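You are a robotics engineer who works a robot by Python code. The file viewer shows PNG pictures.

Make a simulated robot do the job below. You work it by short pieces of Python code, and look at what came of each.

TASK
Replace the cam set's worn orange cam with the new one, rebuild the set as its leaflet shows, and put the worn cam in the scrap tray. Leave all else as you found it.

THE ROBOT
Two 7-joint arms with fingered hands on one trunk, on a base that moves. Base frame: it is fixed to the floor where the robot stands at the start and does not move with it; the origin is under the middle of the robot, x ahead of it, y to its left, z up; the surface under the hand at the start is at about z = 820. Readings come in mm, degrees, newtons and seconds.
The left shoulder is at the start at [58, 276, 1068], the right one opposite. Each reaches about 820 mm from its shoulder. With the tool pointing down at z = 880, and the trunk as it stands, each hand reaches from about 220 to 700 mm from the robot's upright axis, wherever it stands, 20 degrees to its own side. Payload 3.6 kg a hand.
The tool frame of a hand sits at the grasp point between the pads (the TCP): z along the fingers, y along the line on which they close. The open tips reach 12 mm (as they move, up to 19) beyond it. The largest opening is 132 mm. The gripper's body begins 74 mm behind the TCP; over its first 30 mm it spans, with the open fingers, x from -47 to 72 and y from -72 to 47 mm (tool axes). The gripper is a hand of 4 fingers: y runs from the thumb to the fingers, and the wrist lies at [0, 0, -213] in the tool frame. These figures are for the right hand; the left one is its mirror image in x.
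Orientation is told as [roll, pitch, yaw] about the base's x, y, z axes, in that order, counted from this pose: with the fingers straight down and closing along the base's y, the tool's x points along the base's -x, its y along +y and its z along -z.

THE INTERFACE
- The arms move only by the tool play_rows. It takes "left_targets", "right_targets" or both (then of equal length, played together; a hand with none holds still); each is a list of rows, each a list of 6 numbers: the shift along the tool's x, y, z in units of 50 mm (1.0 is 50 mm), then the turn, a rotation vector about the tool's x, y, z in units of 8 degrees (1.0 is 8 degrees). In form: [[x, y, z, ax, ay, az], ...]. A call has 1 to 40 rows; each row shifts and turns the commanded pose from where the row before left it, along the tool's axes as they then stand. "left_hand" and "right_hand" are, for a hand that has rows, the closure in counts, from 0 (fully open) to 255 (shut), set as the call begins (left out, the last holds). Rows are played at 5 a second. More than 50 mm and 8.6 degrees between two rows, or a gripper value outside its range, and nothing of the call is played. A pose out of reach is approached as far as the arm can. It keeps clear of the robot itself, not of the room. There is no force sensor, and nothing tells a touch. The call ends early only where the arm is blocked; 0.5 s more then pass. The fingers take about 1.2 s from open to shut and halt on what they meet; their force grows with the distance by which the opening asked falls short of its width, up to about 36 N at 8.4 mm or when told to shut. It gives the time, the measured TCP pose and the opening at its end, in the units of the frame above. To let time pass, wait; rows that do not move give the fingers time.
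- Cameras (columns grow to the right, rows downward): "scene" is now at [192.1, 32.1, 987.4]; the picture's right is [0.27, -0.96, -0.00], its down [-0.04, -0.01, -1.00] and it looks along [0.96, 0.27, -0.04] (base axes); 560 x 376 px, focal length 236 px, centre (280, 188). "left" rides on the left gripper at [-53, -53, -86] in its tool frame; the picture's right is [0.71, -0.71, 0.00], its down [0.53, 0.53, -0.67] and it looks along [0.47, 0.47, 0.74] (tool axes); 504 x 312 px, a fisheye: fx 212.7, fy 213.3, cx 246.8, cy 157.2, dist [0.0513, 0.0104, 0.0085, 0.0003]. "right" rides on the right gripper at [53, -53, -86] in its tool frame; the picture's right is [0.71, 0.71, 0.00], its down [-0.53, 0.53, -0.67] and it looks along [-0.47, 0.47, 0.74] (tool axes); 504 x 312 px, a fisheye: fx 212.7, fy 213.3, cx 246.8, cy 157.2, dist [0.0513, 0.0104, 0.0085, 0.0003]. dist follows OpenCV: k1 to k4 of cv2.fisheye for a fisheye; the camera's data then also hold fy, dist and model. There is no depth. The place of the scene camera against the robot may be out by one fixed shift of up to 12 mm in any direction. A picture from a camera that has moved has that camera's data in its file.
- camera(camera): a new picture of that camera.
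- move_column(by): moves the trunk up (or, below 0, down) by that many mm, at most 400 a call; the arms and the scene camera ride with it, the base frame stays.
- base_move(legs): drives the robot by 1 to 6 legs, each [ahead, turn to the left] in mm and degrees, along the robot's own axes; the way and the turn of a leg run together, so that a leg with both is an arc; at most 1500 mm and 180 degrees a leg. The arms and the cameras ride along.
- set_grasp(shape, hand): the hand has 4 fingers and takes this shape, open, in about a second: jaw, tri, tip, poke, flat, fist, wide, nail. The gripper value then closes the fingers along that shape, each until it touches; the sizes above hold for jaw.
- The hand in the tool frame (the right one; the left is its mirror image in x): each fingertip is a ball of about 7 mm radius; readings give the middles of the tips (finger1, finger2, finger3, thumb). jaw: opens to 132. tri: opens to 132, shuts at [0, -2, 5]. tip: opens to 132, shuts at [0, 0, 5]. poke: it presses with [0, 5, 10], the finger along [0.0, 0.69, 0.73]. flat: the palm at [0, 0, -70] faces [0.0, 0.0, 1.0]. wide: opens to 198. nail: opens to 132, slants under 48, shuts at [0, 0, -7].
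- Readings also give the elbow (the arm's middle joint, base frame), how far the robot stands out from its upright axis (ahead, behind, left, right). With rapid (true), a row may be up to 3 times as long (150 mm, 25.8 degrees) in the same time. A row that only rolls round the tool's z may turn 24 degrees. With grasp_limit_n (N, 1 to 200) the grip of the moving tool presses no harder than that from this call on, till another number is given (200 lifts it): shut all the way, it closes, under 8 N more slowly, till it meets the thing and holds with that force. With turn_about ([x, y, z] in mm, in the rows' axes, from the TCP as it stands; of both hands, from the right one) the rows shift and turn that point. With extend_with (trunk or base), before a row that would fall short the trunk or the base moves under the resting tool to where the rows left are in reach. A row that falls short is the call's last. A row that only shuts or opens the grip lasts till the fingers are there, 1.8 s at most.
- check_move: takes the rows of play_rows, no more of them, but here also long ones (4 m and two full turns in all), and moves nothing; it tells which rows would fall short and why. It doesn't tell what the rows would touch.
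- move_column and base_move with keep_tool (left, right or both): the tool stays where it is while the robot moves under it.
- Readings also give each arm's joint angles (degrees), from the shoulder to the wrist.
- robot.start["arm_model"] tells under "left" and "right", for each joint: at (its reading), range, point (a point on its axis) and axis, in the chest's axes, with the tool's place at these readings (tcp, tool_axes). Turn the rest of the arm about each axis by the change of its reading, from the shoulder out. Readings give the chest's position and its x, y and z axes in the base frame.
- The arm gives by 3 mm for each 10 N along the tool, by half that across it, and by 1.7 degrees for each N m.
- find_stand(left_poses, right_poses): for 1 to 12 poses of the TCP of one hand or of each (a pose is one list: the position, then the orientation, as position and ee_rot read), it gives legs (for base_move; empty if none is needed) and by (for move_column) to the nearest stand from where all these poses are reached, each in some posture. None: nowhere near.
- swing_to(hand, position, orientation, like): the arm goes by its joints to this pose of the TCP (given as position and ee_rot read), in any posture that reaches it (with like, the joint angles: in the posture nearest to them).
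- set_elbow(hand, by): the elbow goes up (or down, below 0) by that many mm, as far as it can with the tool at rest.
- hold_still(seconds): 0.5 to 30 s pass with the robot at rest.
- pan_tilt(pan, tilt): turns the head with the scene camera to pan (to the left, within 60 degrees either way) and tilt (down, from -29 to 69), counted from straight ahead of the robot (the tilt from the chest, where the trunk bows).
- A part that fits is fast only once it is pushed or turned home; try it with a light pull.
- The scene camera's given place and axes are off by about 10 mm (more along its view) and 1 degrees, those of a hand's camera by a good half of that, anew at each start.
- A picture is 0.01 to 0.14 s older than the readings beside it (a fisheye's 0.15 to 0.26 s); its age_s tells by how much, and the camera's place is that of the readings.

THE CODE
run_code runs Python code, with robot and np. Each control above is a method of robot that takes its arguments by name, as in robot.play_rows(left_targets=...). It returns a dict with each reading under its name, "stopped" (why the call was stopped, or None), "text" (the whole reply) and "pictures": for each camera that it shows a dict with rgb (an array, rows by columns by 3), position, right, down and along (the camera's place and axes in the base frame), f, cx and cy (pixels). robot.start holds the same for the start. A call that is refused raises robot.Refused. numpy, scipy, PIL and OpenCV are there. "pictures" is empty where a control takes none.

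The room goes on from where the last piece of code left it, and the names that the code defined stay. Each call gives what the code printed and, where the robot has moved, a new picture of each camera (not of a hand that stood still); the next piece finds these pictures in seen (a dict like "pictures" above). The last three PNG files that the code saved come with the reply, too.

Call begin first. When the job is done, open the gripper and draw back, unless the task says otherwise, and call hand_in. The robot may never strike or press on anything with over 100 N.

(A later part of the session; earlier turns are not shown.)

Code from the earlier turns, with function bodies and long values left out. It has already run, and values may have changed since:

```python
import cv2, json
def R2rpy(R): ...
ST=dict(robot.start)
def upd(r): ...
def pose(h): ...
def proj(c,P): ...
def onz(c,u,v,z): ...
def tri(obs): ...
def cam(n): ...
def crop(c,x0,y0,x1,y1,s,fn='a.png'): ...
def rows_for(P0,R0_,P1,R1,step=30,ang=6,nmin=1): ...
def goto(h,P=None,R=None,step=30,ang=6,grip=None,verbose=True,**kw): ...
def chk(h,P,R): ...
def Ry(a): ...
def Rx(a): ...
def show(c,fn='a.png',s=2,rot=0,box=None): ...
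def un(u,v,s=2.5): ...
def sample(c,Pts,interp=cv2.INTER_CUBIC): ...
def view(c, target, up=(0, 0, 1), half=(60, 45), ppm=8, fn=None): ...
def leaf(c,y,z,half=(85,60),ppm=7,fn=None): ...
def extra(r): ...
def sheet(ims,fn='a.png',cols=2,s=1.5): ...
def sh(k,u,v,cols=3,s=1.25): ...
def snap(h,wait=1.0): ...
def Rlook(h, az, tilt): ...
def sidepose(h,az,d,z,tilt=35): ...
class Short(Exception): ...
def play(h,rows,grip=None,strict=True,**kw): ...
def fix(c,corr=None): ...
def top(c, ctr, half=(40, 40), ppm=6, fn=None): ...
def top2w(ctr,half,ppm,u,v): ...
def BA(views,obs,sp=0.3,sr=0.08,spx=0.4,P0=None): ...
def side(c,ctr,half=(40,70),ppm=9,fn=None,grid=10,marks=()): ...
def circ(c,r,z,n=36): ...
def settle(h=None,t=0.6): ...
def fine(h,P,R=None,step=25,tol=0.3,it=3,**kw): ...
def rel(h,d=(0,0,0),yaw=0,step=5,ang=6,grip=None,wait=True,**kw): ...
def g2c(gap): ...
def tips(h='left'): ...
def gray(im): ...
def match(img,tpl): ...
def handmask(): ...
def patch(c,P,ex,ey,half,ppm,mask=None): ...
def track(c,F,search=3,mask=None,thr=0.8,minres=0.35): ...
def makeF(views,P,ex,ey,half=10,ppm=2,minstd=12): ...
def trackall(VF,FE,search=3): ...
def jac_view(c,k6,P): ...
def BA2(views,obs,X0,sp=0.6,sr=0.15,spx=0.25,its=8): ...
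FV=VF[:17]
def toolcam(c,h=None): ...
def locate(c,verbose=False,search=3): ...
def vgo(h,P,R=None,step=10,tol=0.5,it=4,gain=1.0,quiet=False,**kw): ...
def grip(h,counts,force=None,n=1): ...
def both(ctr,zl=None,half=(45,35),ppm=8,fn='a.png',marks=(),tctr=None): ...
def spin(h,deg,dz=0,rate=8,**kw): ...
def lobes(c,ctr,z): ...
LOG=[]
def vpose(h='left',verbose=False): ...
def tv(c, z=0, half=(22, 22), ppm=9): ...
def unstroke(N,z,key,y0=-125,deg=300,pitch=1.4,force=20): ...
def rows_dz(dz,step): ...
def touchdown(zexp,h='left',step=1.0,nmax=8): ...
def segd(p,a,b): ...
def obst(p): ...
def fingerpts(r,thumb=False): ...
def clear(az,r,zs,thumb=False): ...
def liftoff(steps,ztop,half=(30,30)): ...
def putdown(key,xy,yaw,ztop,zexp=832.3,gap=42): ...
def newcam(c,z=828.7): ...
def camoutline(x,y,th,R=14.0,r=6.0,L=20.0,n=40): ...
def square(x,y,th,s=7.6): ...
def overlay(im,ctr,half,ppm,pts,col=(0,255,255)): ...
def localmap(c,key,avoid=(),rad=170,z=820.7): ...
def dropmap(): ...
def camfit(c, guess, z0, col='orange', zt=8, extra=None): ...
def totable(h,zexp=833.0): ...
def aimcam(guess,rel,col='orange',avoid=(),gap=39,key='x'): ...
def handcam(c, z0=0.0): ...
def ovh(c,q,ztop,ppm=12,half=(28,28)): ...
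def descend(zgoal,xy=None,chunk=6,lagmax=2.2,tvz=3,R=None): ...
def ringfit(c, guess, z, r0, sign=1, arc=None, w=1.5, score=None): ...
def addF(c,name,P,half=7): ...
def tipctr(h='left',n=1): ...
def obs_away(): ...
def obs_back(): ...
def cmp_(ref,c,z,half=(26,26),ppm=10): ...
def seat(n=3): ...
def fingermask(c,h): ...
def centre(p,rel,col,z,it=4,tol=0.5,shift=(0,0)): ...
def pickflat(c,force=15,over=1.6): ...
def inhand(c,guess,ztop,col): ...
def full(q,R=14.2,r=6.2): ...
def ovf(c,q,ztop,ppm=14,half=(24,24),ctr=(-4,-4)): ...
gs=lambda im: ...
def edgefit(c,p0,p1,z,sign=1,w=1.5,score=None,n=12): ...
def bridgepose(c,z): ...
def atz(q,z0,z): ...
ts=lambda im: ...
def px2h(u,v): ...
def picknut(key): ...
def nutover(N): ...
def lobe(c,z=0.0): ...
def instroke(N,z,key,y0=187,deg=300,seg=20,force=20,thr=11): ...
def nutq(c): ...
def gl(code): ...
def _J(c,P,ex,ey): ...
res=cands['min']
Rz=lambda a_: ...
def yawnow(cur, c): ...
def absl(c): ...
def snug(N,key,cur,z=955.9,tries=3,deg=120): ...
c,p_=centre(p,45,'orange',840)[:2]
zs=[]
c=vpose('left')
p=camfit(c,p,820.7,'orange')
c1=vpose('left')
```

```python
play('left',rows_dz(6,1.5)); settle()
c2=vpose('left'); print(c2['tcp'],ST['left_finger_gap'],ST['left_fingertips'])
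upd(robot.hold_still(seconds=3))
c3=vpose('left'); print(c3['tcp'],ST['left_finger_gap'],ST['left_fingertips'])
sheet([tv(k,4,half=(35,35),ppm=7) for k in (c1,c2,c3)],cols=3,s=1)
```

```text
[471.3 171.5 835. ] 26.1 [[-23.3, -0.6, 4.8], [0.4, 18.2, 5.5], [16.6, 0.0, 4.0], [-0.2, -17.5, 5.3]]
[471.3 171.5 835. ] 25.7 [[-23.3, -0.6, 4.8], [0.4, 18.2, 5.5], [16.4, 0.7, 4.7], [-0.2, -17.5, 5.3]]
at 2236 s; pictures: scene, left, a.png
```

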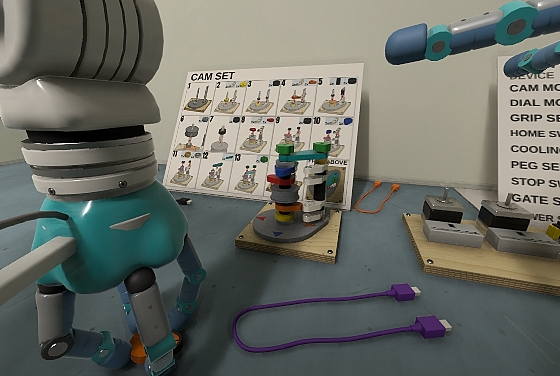

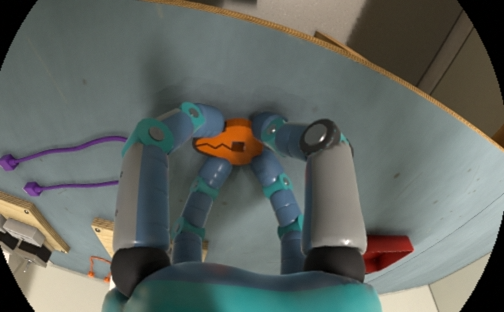

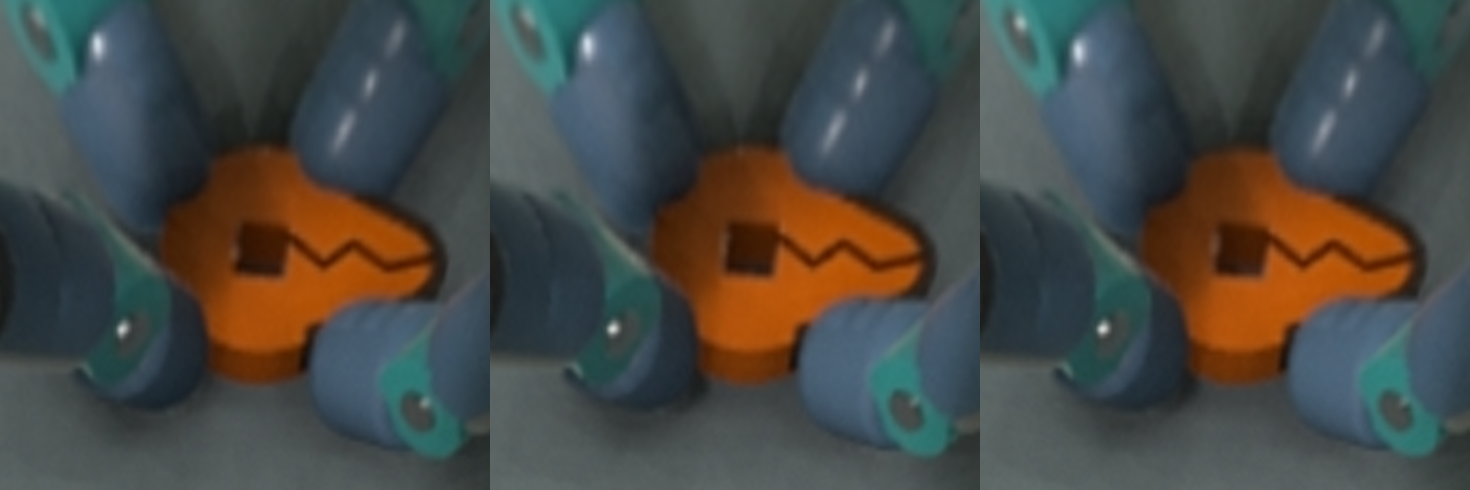

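```python
play('left',rows_dz(9,1.5)); settle()
c4=vpose('left'); print(c4['tcp'],ST['left_finger_gap'])
if ST['left_finger_gap']>24:
    goto('left',(490,215,845),(0,0,-45),step=6,ang=4); settle()
    c5=vpose('left'); print(ST['left_finger_gap'])
    if ST['left_finger_gap']>24:
        goto('left',(520,290,846),(0,0,-45),step=8); settle()
c6=vpose('left'); print(c6['tcp'],c6['vP'],c6['n'],ST['left_finger_gap'])
sheet([tv(k,4,half=(35,35),ppm=7) for k in (c4,c6)]+[top(c6,(625,392,846),half=(90,90),ppm=3)],cols=3,s=1)
```

```text
[470.9 171.2 845. ] 25.5
left at [488.6 216.6 844. ] [ -0.3   0.  -44.7] err [-1.4  1.6 -1. ] 0.4 gap 25.4
25.4
left at [522.  290.3 847.7] [  0.3   0.1 -44.9] err [2.  0.3 1.7] 0.3 gap 24.9
[522.  290.  847.7] [521.1 289.1 847.2] 2 24.9
at 2248 s; pictures: scene, left, a.png
```

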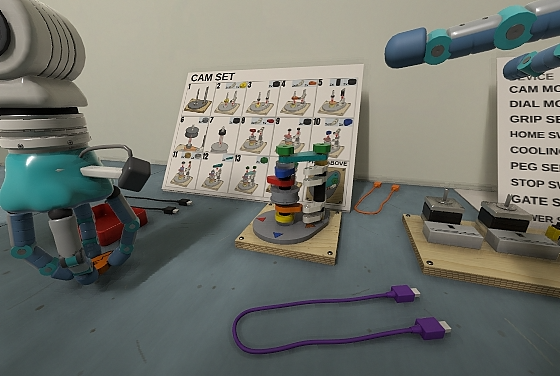

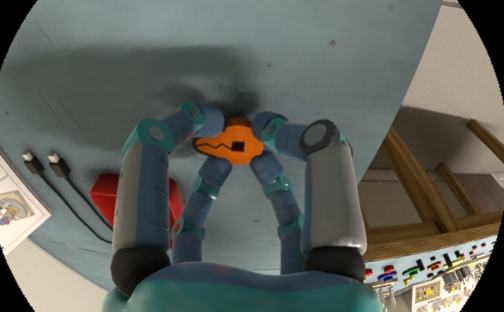

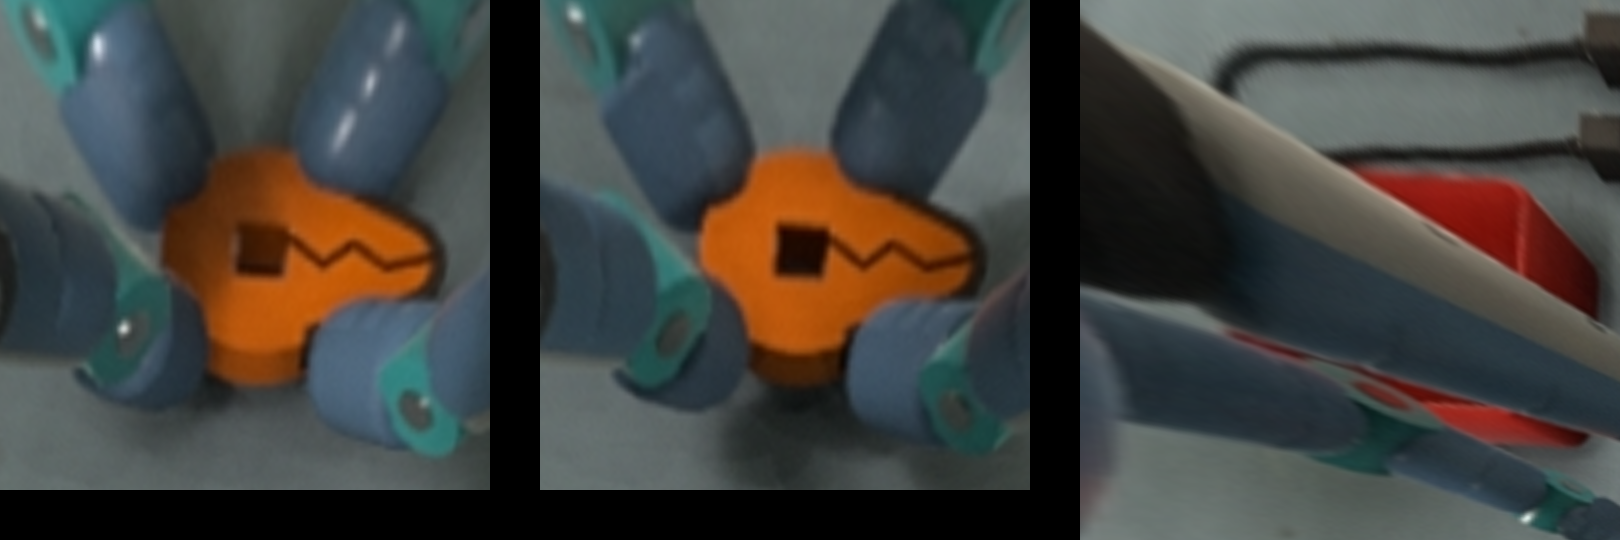

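```python
goto('left',(535,315,872),(0,0,-45),step=6); 
goto('left',(622,392,872),(0,0,-45),step=8); settle()
c=vpose('left'); print(c['tcp'],c['vP'],c['n'],ST['left_finger_gap'])
sheet([top(c,(622,392,846),half=(80,80),ppm=4),top(c,(622,392,823),half=(80,80),ppm=4)],cols=2,s=1)
```

```text
left at [535.8 315.3 871.8] [  0.   -0.4 -44.9] err [ 0.8  0.3 -0.2] 0.4 gap 24.9
left at [622.1 391.5 872.1] [  0.1   0.3 -45.3] err [ 0.1 -0.5  0.1] 0.4 gap 26.0
[622.  391.5 872. ] [621.2 390.  872.6] 2 25.9
at 2254 s; pictures: scene, left, a.png
```

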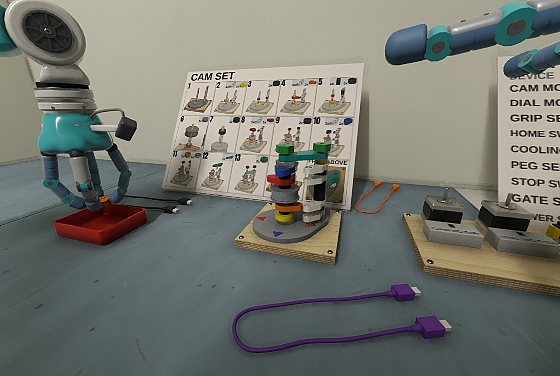

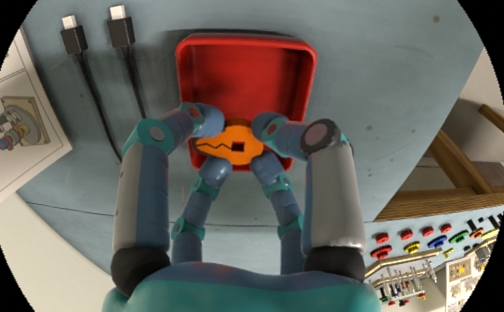

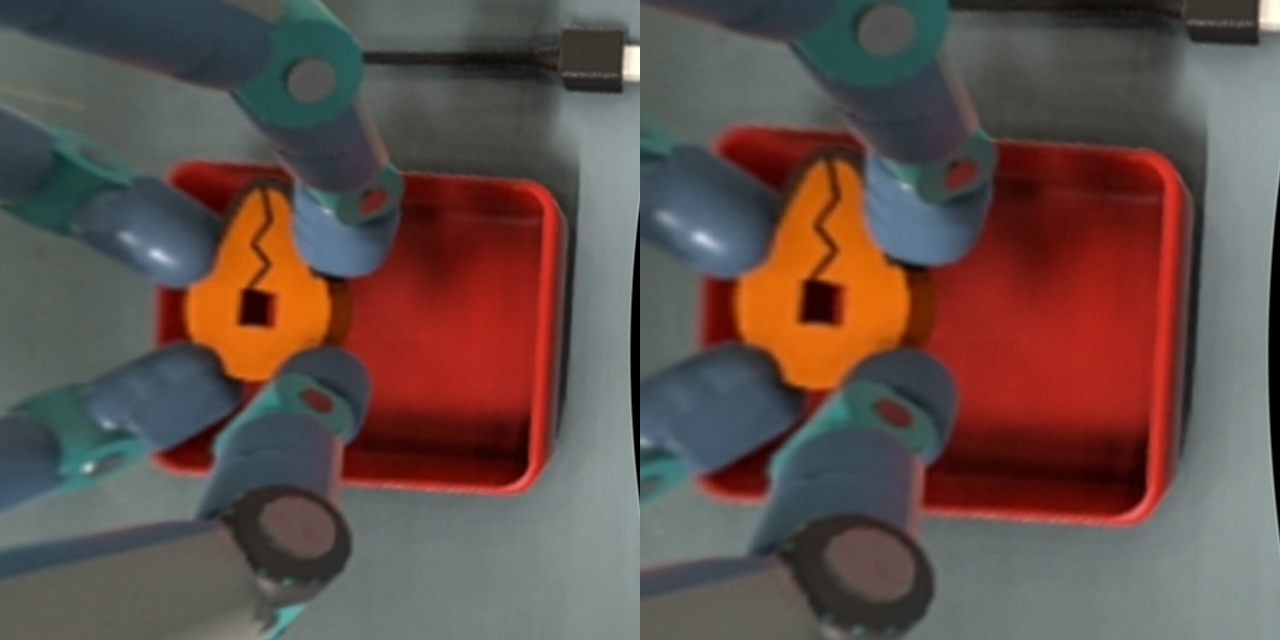

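```python
goto('left',(619.5,387,860),(0,0,-48),step=4); settle()
goto('left',(619.5,387,843),(0,0,-48),step=3); settle()
c0=vpose('left')
zs=[ST['left_position'][2]]
z0=zs[0]
for i in range(12):
    play('left',rows_dz(-1,1)); settle()
    zs.append(ST['left_position'][2])
    if len(zs)>4 and zs[-4]-zs[-1]<0.8 and zs[-1]-(843-(i+1))>1.5: break
print(zs, ST['left_finger_gap'])
c=vpose('left')
sheet([top(c0,(622,392,846),half=(80,80),ppm=4),top(c,(622,392,846),half=(80,80),ppm=4)],cols=2,s=1)
```

```text
left at [619.7 386.3 858.8] [ -0.4   0.  -47.8] err [ 0.2 -0.7 -1.2] 0.4 gap 25.9
left at [619.1 386.9 843.9] [  0.3   0.2 -47.9] err [-0.4 -0.1  0.9] 0.4 gap 25.9
[844.2, 842.2, 840.8, 840.0, 838.0, 838.1, 836.4, 836.1, 836.1, 836.1] 25.1
at 2272 s; pictures: scene, left, a.png
```

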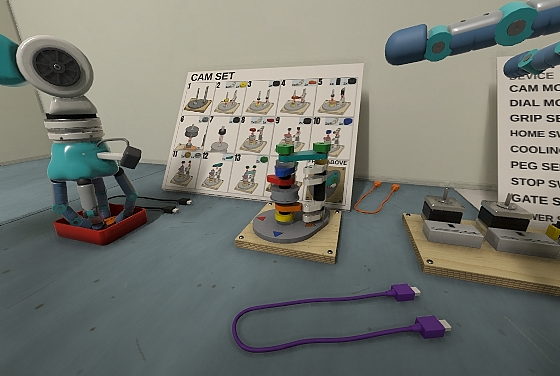

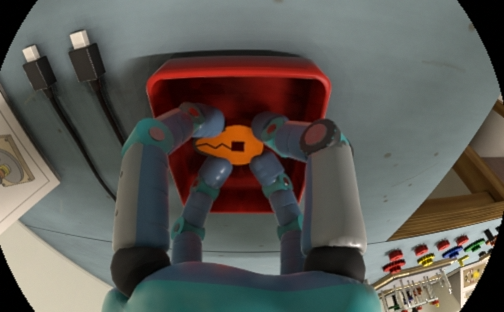

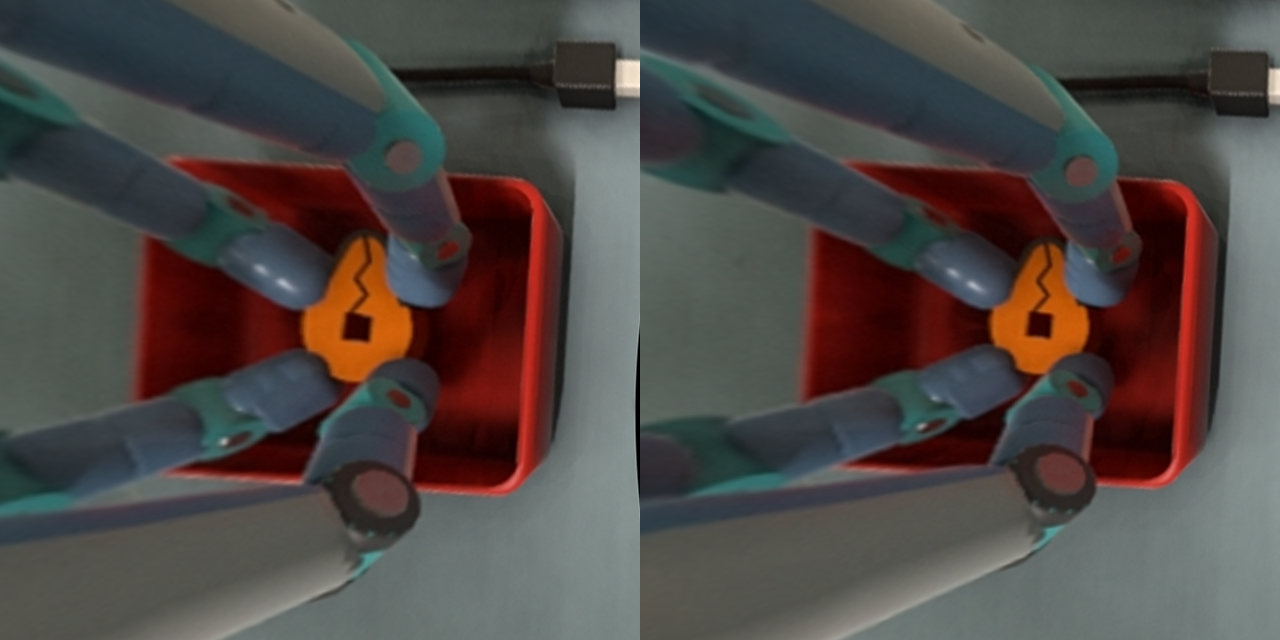

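```python
play('left',rows_dz(-1.2,1.2)); settle(); z1=ST['left_position'][2]; print(z1)
if z1<835.0:
    for i in range(4):
        play('left',rows_dz(-1,1)); settle(); print(ST['left_position'][2])
        if z1-ST['left_position'][2]<0.3 and i>0: break
        z1=ST['left_position'][2]
play('left',rows_dz(1.5,1.5)); settle()
grip('left',g2c(36))
c1=vpose('left')
play('left',rows_dz(12,2)); settle()
c2=vpose('left')
play('left',rows_dz(60,8)); settle()
c3=vpose('left')
sheet([top(k,(622,388,832),half=(70,70),ppm=4) for k in (c1,c2,c3)],cols=3,s=1)
```

```text
836.0
gap 36.0 [[-25.4, 0.3, 6.1], [-0.6, 24.8, 4.9], [25.1, 0.5, 4.8], [-0.7, -26.8, 6.1]]
at 2285 s; pictures: scene, left, a.png
```

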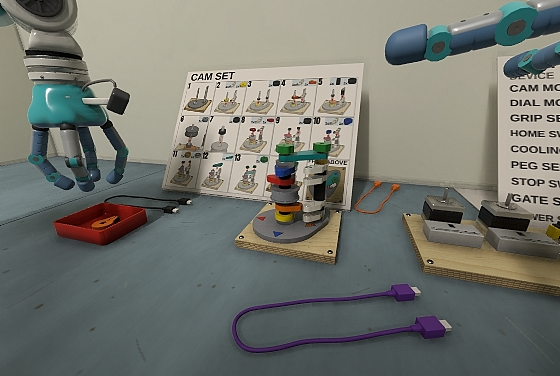

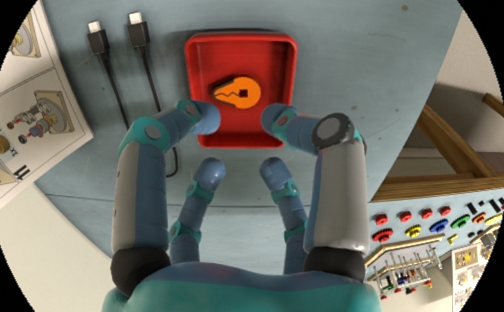

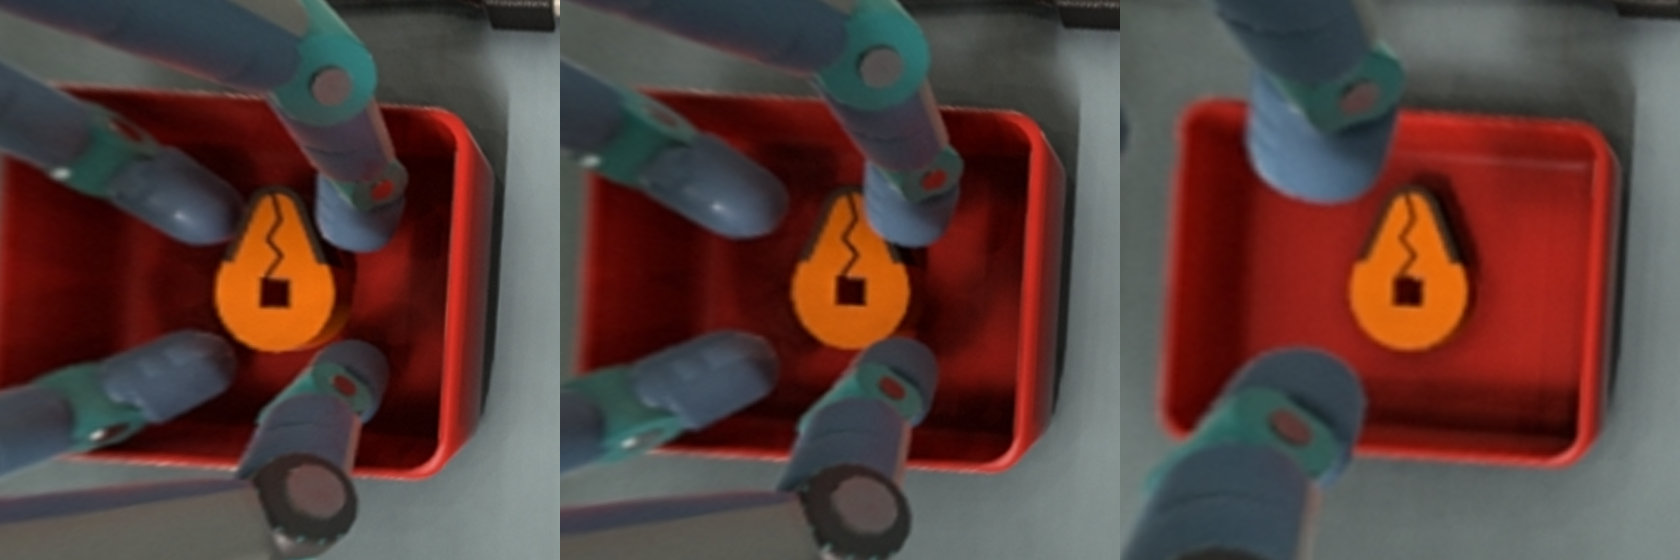

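```python
goto('left',(600,300,1010),(0,0,-45),step=20,grip=0); settle()
obs_back()
cr=vpose('right')
ctr=(688,80,892)
a1=side(cr,ctr,half=(62,72),ppm=6); a2=side(FV[15],ctr,half=(62,72),ppm=6)
sheet([a1,a2],cols=2,s=1.1,fn='b.png')
obs_away()
f=FV[0]; print(f['tcp'],R2rpy(f['R']))
for i in (0,5,7,8): print(i,FV[i]['tcp'],R2rpy(FV[i]['R']))
```

```text
left at [ 598.4  300.2 1009.7] [  0.    0.1 -45. ] err [-1.6  0.2 -0.3] 0.1 gap 131.7
[ 690.6   89.1 1030.7] [ 0.  -0.1 99.8]
0 [ 690.6   89.1 1030.7] [ 0.  -0.1 99.8]
5 [ 670.4   95.7 1018.3] [   0.     0.  -119.7]
7 [614.2 162.8 926. ] [  30.8   27.3 -172.6]
8 [666.9 188.5 927.5] [ 30.9  26.8 148.1]
at 2293 s; pictures: scene, left, b.png
```

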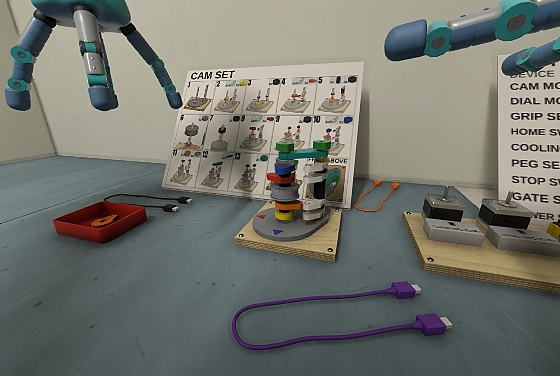

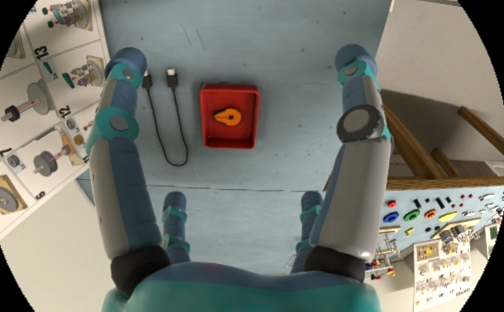

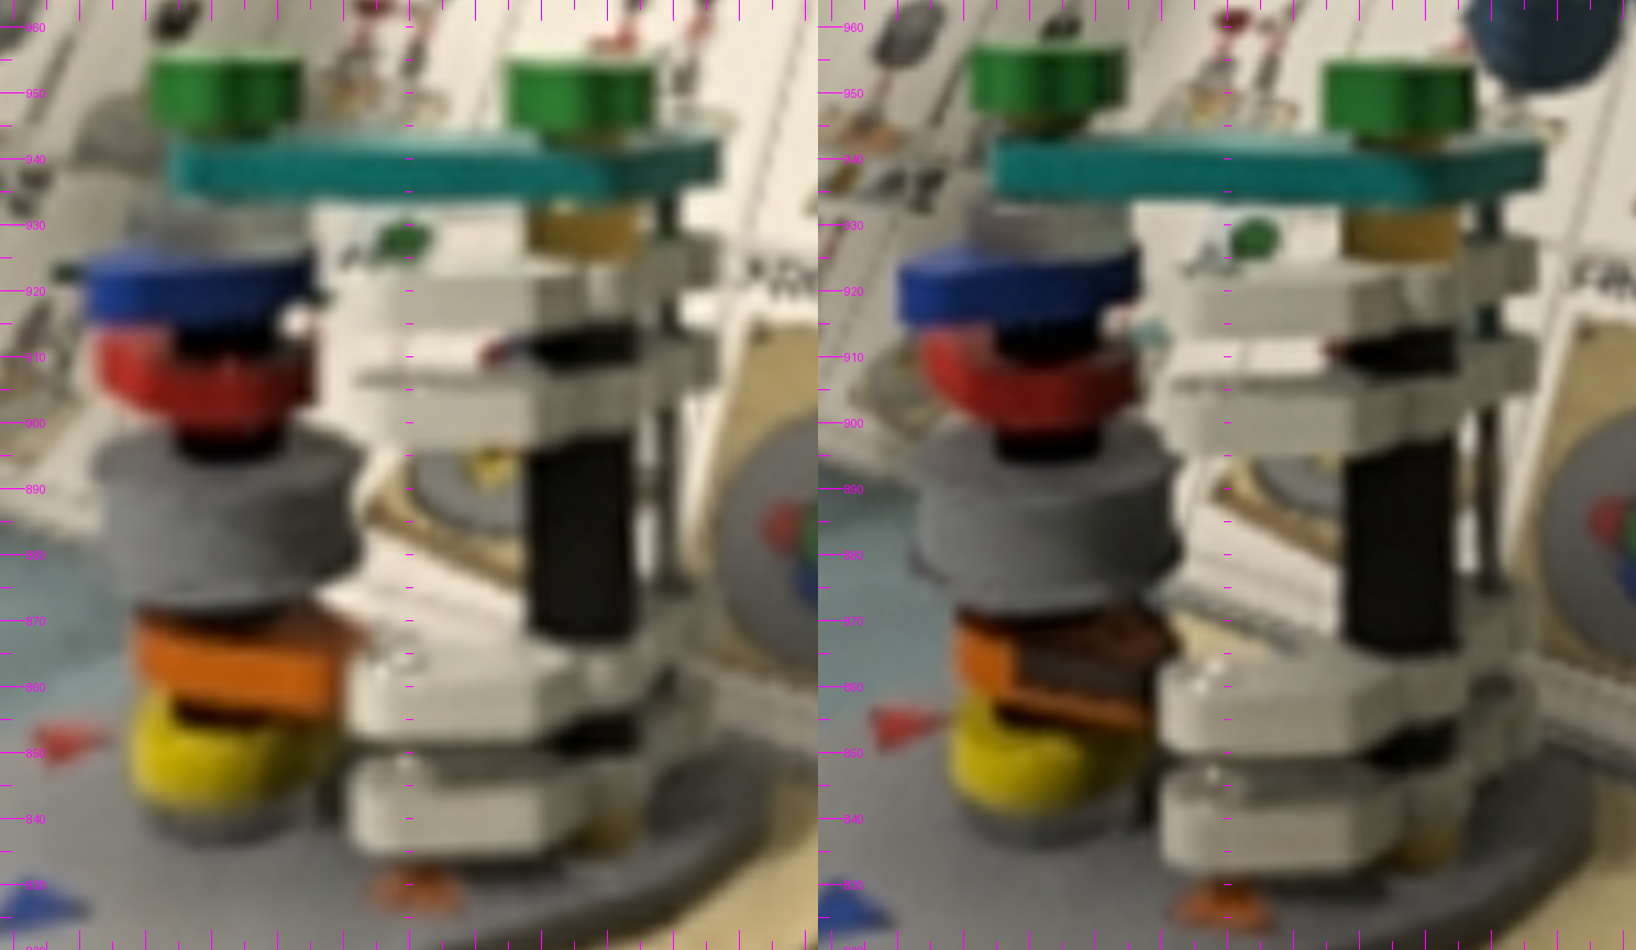

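```python
goto('left',(640,200,1025),(0,0,-90),step=20); 
goto('left',(670.4,95.7,1020),(0,0,-119.7),step=20); settle()
ct=vpose('left')
def leaf(c,y0,y1,z0,z1,ppm=4):
    o=np.array([825+0.062*((y0+y1)/2-200)+0.578*((z0+z1)/2-900),(y0+y1)/2,(z0+z1)/2])
    ex=-np.array([0.062,1,0]); ex/=np.linalg.norm(ex)
    ey=-np.array([0.578,0,1]); ey-=ex*(ey@ex); ey/=np.linalg.norm(ey)
    u=(np.arange(int((y1-y0)*ppm))+.5)/ppm-(y1-y0)/2; h=(z1-z0)*1.155
    v=(np.arange(int(h*ppm))+.5)/ppm-h/2
    P=o+u[None,:,None]*ex+v[:,None,None]*ey
    uv=proj(c,P.reshape(-1,3)).reshape(len(v),len(u),2).astype(np.float32)
    return cv2.remap(c['rgb'],uv[...,0],uv[...,1],cv2.INTER_CUBIC)
import cv2
sheet([top(ct,(688,80,900),half=(75,75),ppm=5),top(FV[5],(688,80,900),half=(75,75),ppm=5)],cols=2,s=1,fn='b.png')
# best stored view of the leaflet's bottom row
Pq=np.array([825+0.062*(-10)+0.578*(-30),190,870.])
best=[]
for x in LOG:
    d_=Pq-x['position']
    if d_@x['along']>0.6*np.linalg.norm(d_):
        try: best.append((res(x,Pq,np.array([0,1.,0]),np.array([0.5,0,0.866])),id(x),x))
        except Exception: pass
best.sort(key=lambda t_:-t_[0]); print([round(b[0],2) for b in best[:5]])
sheet([leaf(best[k_][2],0,400,825,935,4) for k_ in (0,8)]+[leaf(ct,0,400,825,935,4)],cols=1,s=1)
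```

```text
left at [ 640.6  200.2 1024.8] [ -0.1   0.  -90. ] err [ 0.6  0.2 -0.2] 0.1 gap 131.7
left at [ 671.6   95.5 1022.2] [   0.     0.  -119.9] err [ 1.2 -0.2  2.2] 0.2 gap 131.7
[np.float64(1.24), np.float64(1.23), np.float64(1.23), np.float64(1.23), np.float64(1.22)]
at 2298 s; pictures: scene, left, b.png, a.png
```

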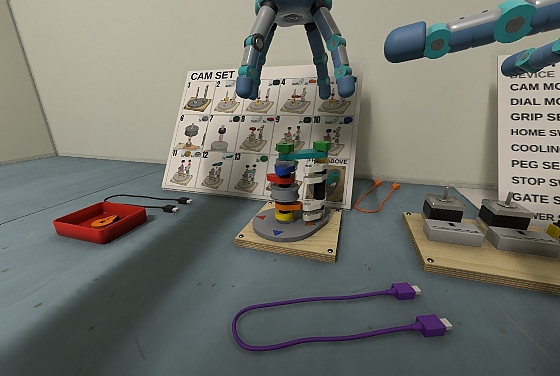

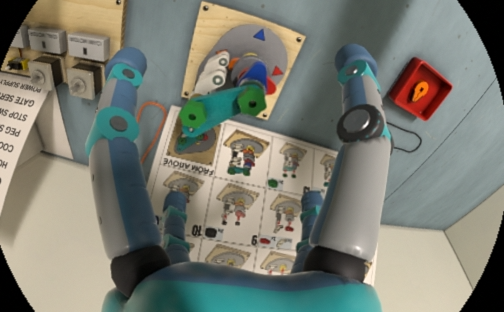

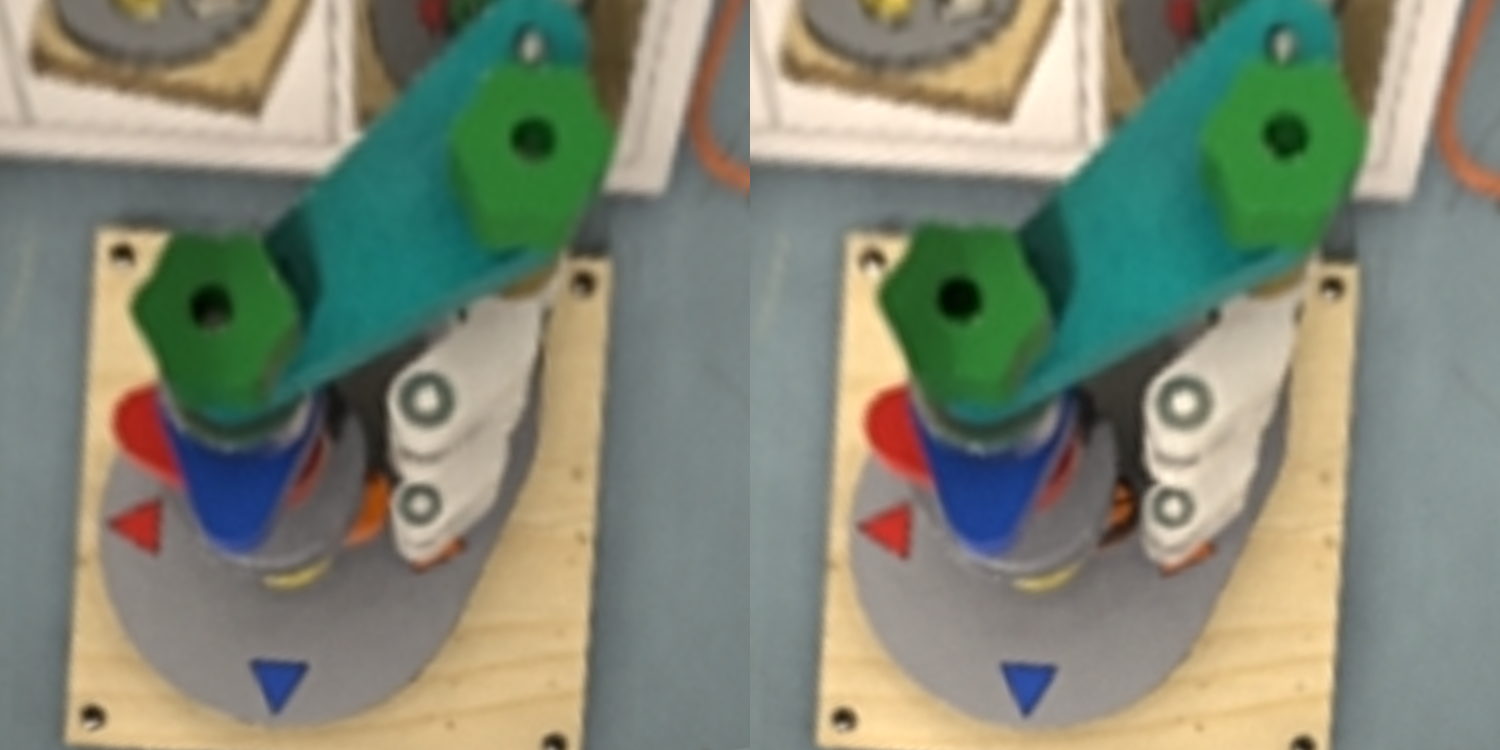

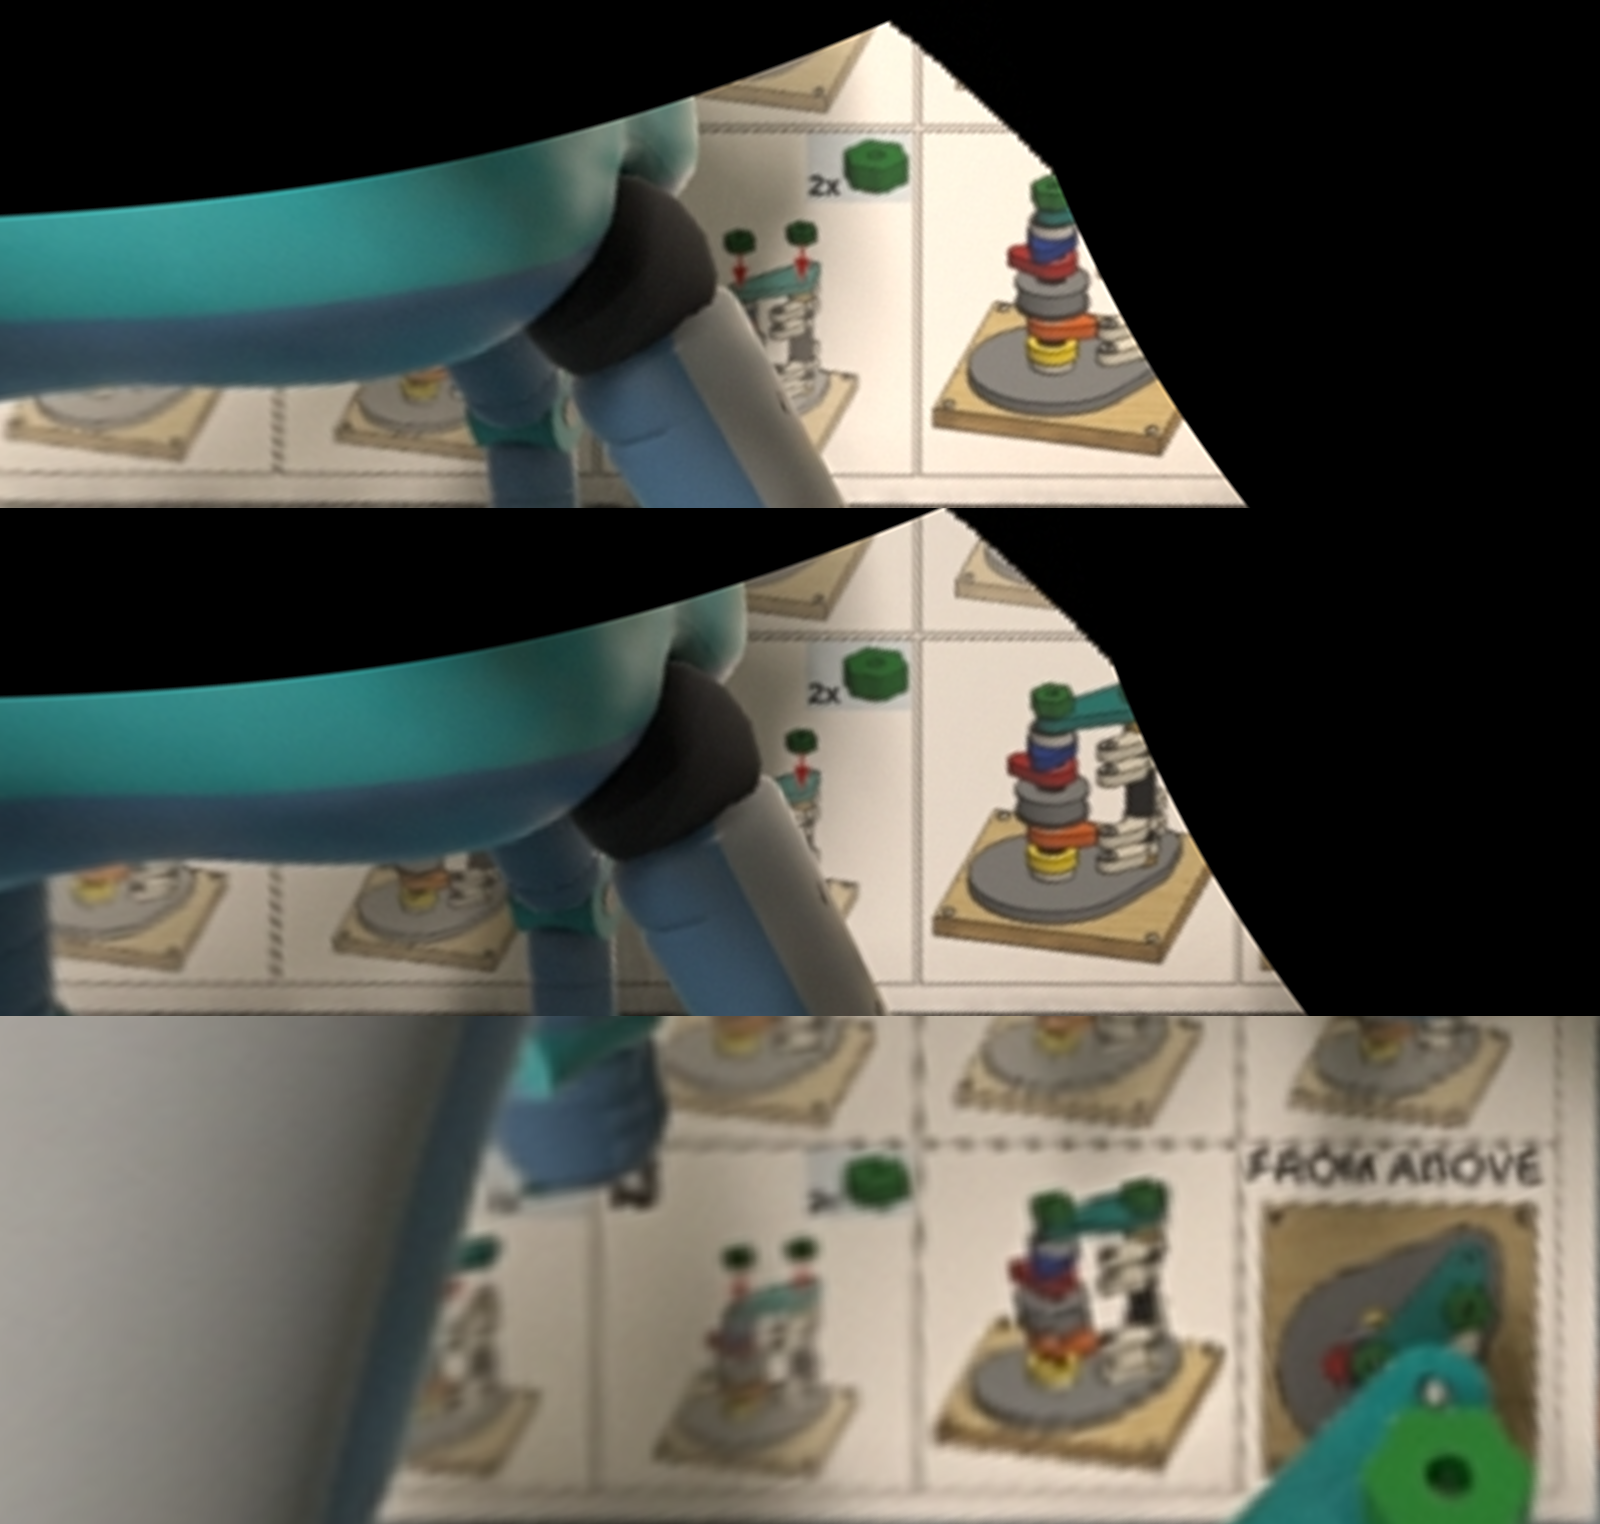

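```python
goto('left',(640,130,1040),None,step=15)
goto('left',(480,310,1030),(0,0,-60),step=25,grip=0)
try:
    goto('right',(480,-200,1020),None,step=20,grip=0)
except Exception as e_: print('right',e_)
upd(robot.hold_still(seconds=2))
print(ST['left_position'],ST['right_position'],ST['left_finger_gap'],ST['right_finger_gap'])
s0=robot.start['pictures']['scene']['rgb']
s1=robot.camera(camera='scene')['pictures']['scene']['rgb']
sheet([s0,s1],cols=2,s=1.6)
```

```text
left at [ 639.5  129.6 1037.4] [   0.2    0.1 -119.7] err [-0.5 -0.4 -2.6] 0.1 gap 131.7
left at [ 480.9  309.  1032.1] [ -0.1  -0.2 -60.1] err [ 0.9 -1.   2.1] 0.2 gap 131.7
  >> right hand out of reach, approached as far as the arm can: row 4 (row 4: joint 4, 6 at its end (1 is at the shoulder); short by 18.0 mm and 0.0 degrees)
STOPPED None [ 517.  -123.9  990.5] [48.3, 30.2, -18.4, 143.8, 59.7, -115.1, -7.1]
right 
[480.5, 309.2, 1032.2] [516.6, -124.2, 990.8] 131.7 195.4
at 2305 s; pictures: scene, right, left, a.png
```

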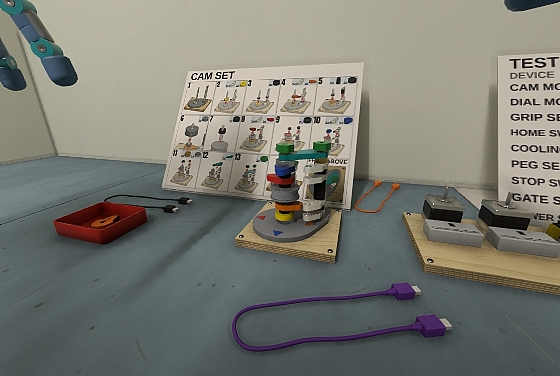

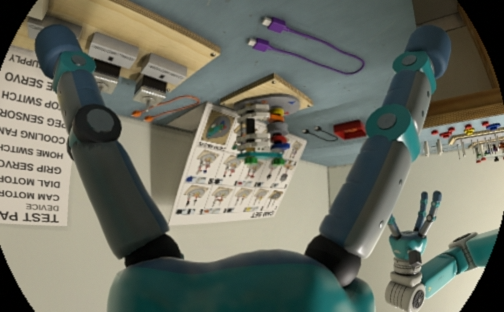

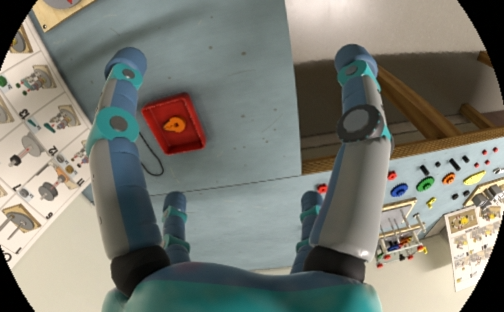

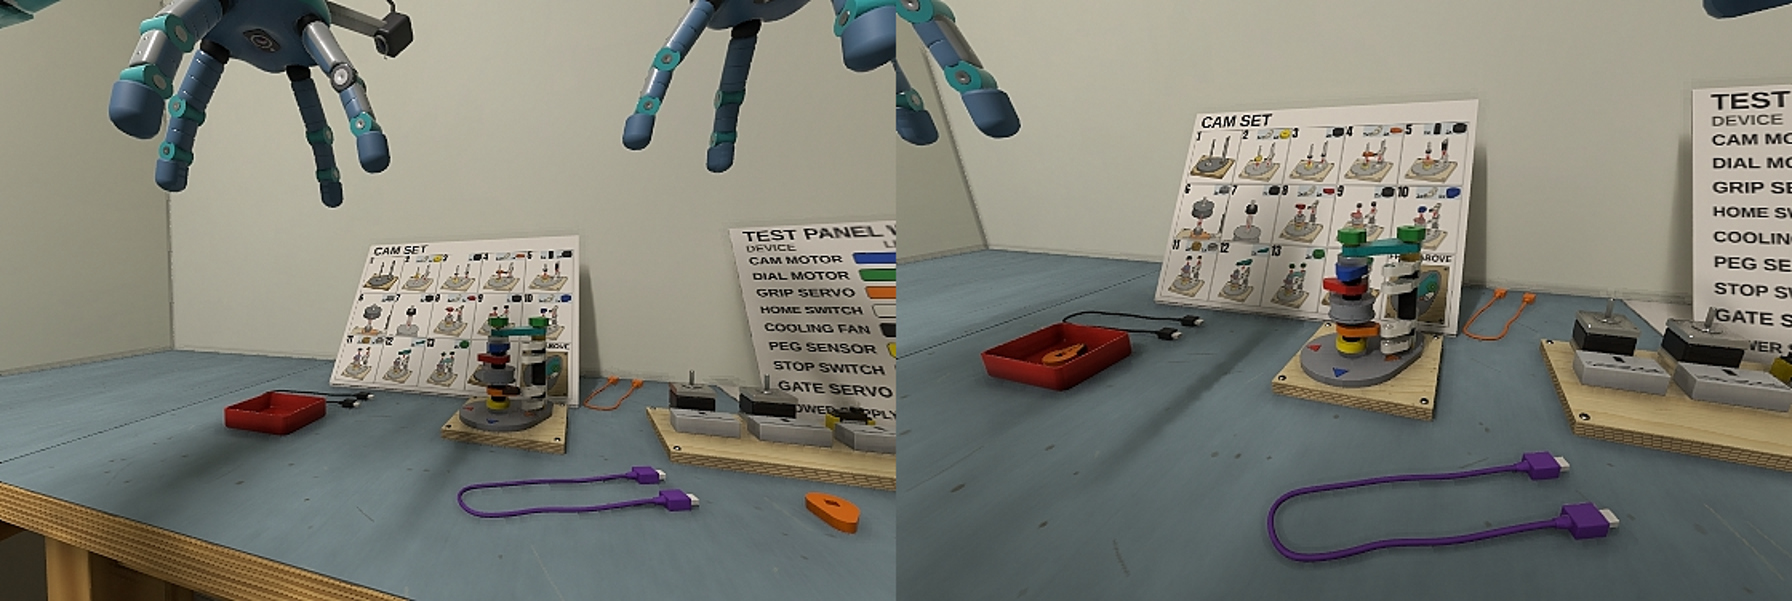

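Request:
hand_in()

```text
Handed in.
```

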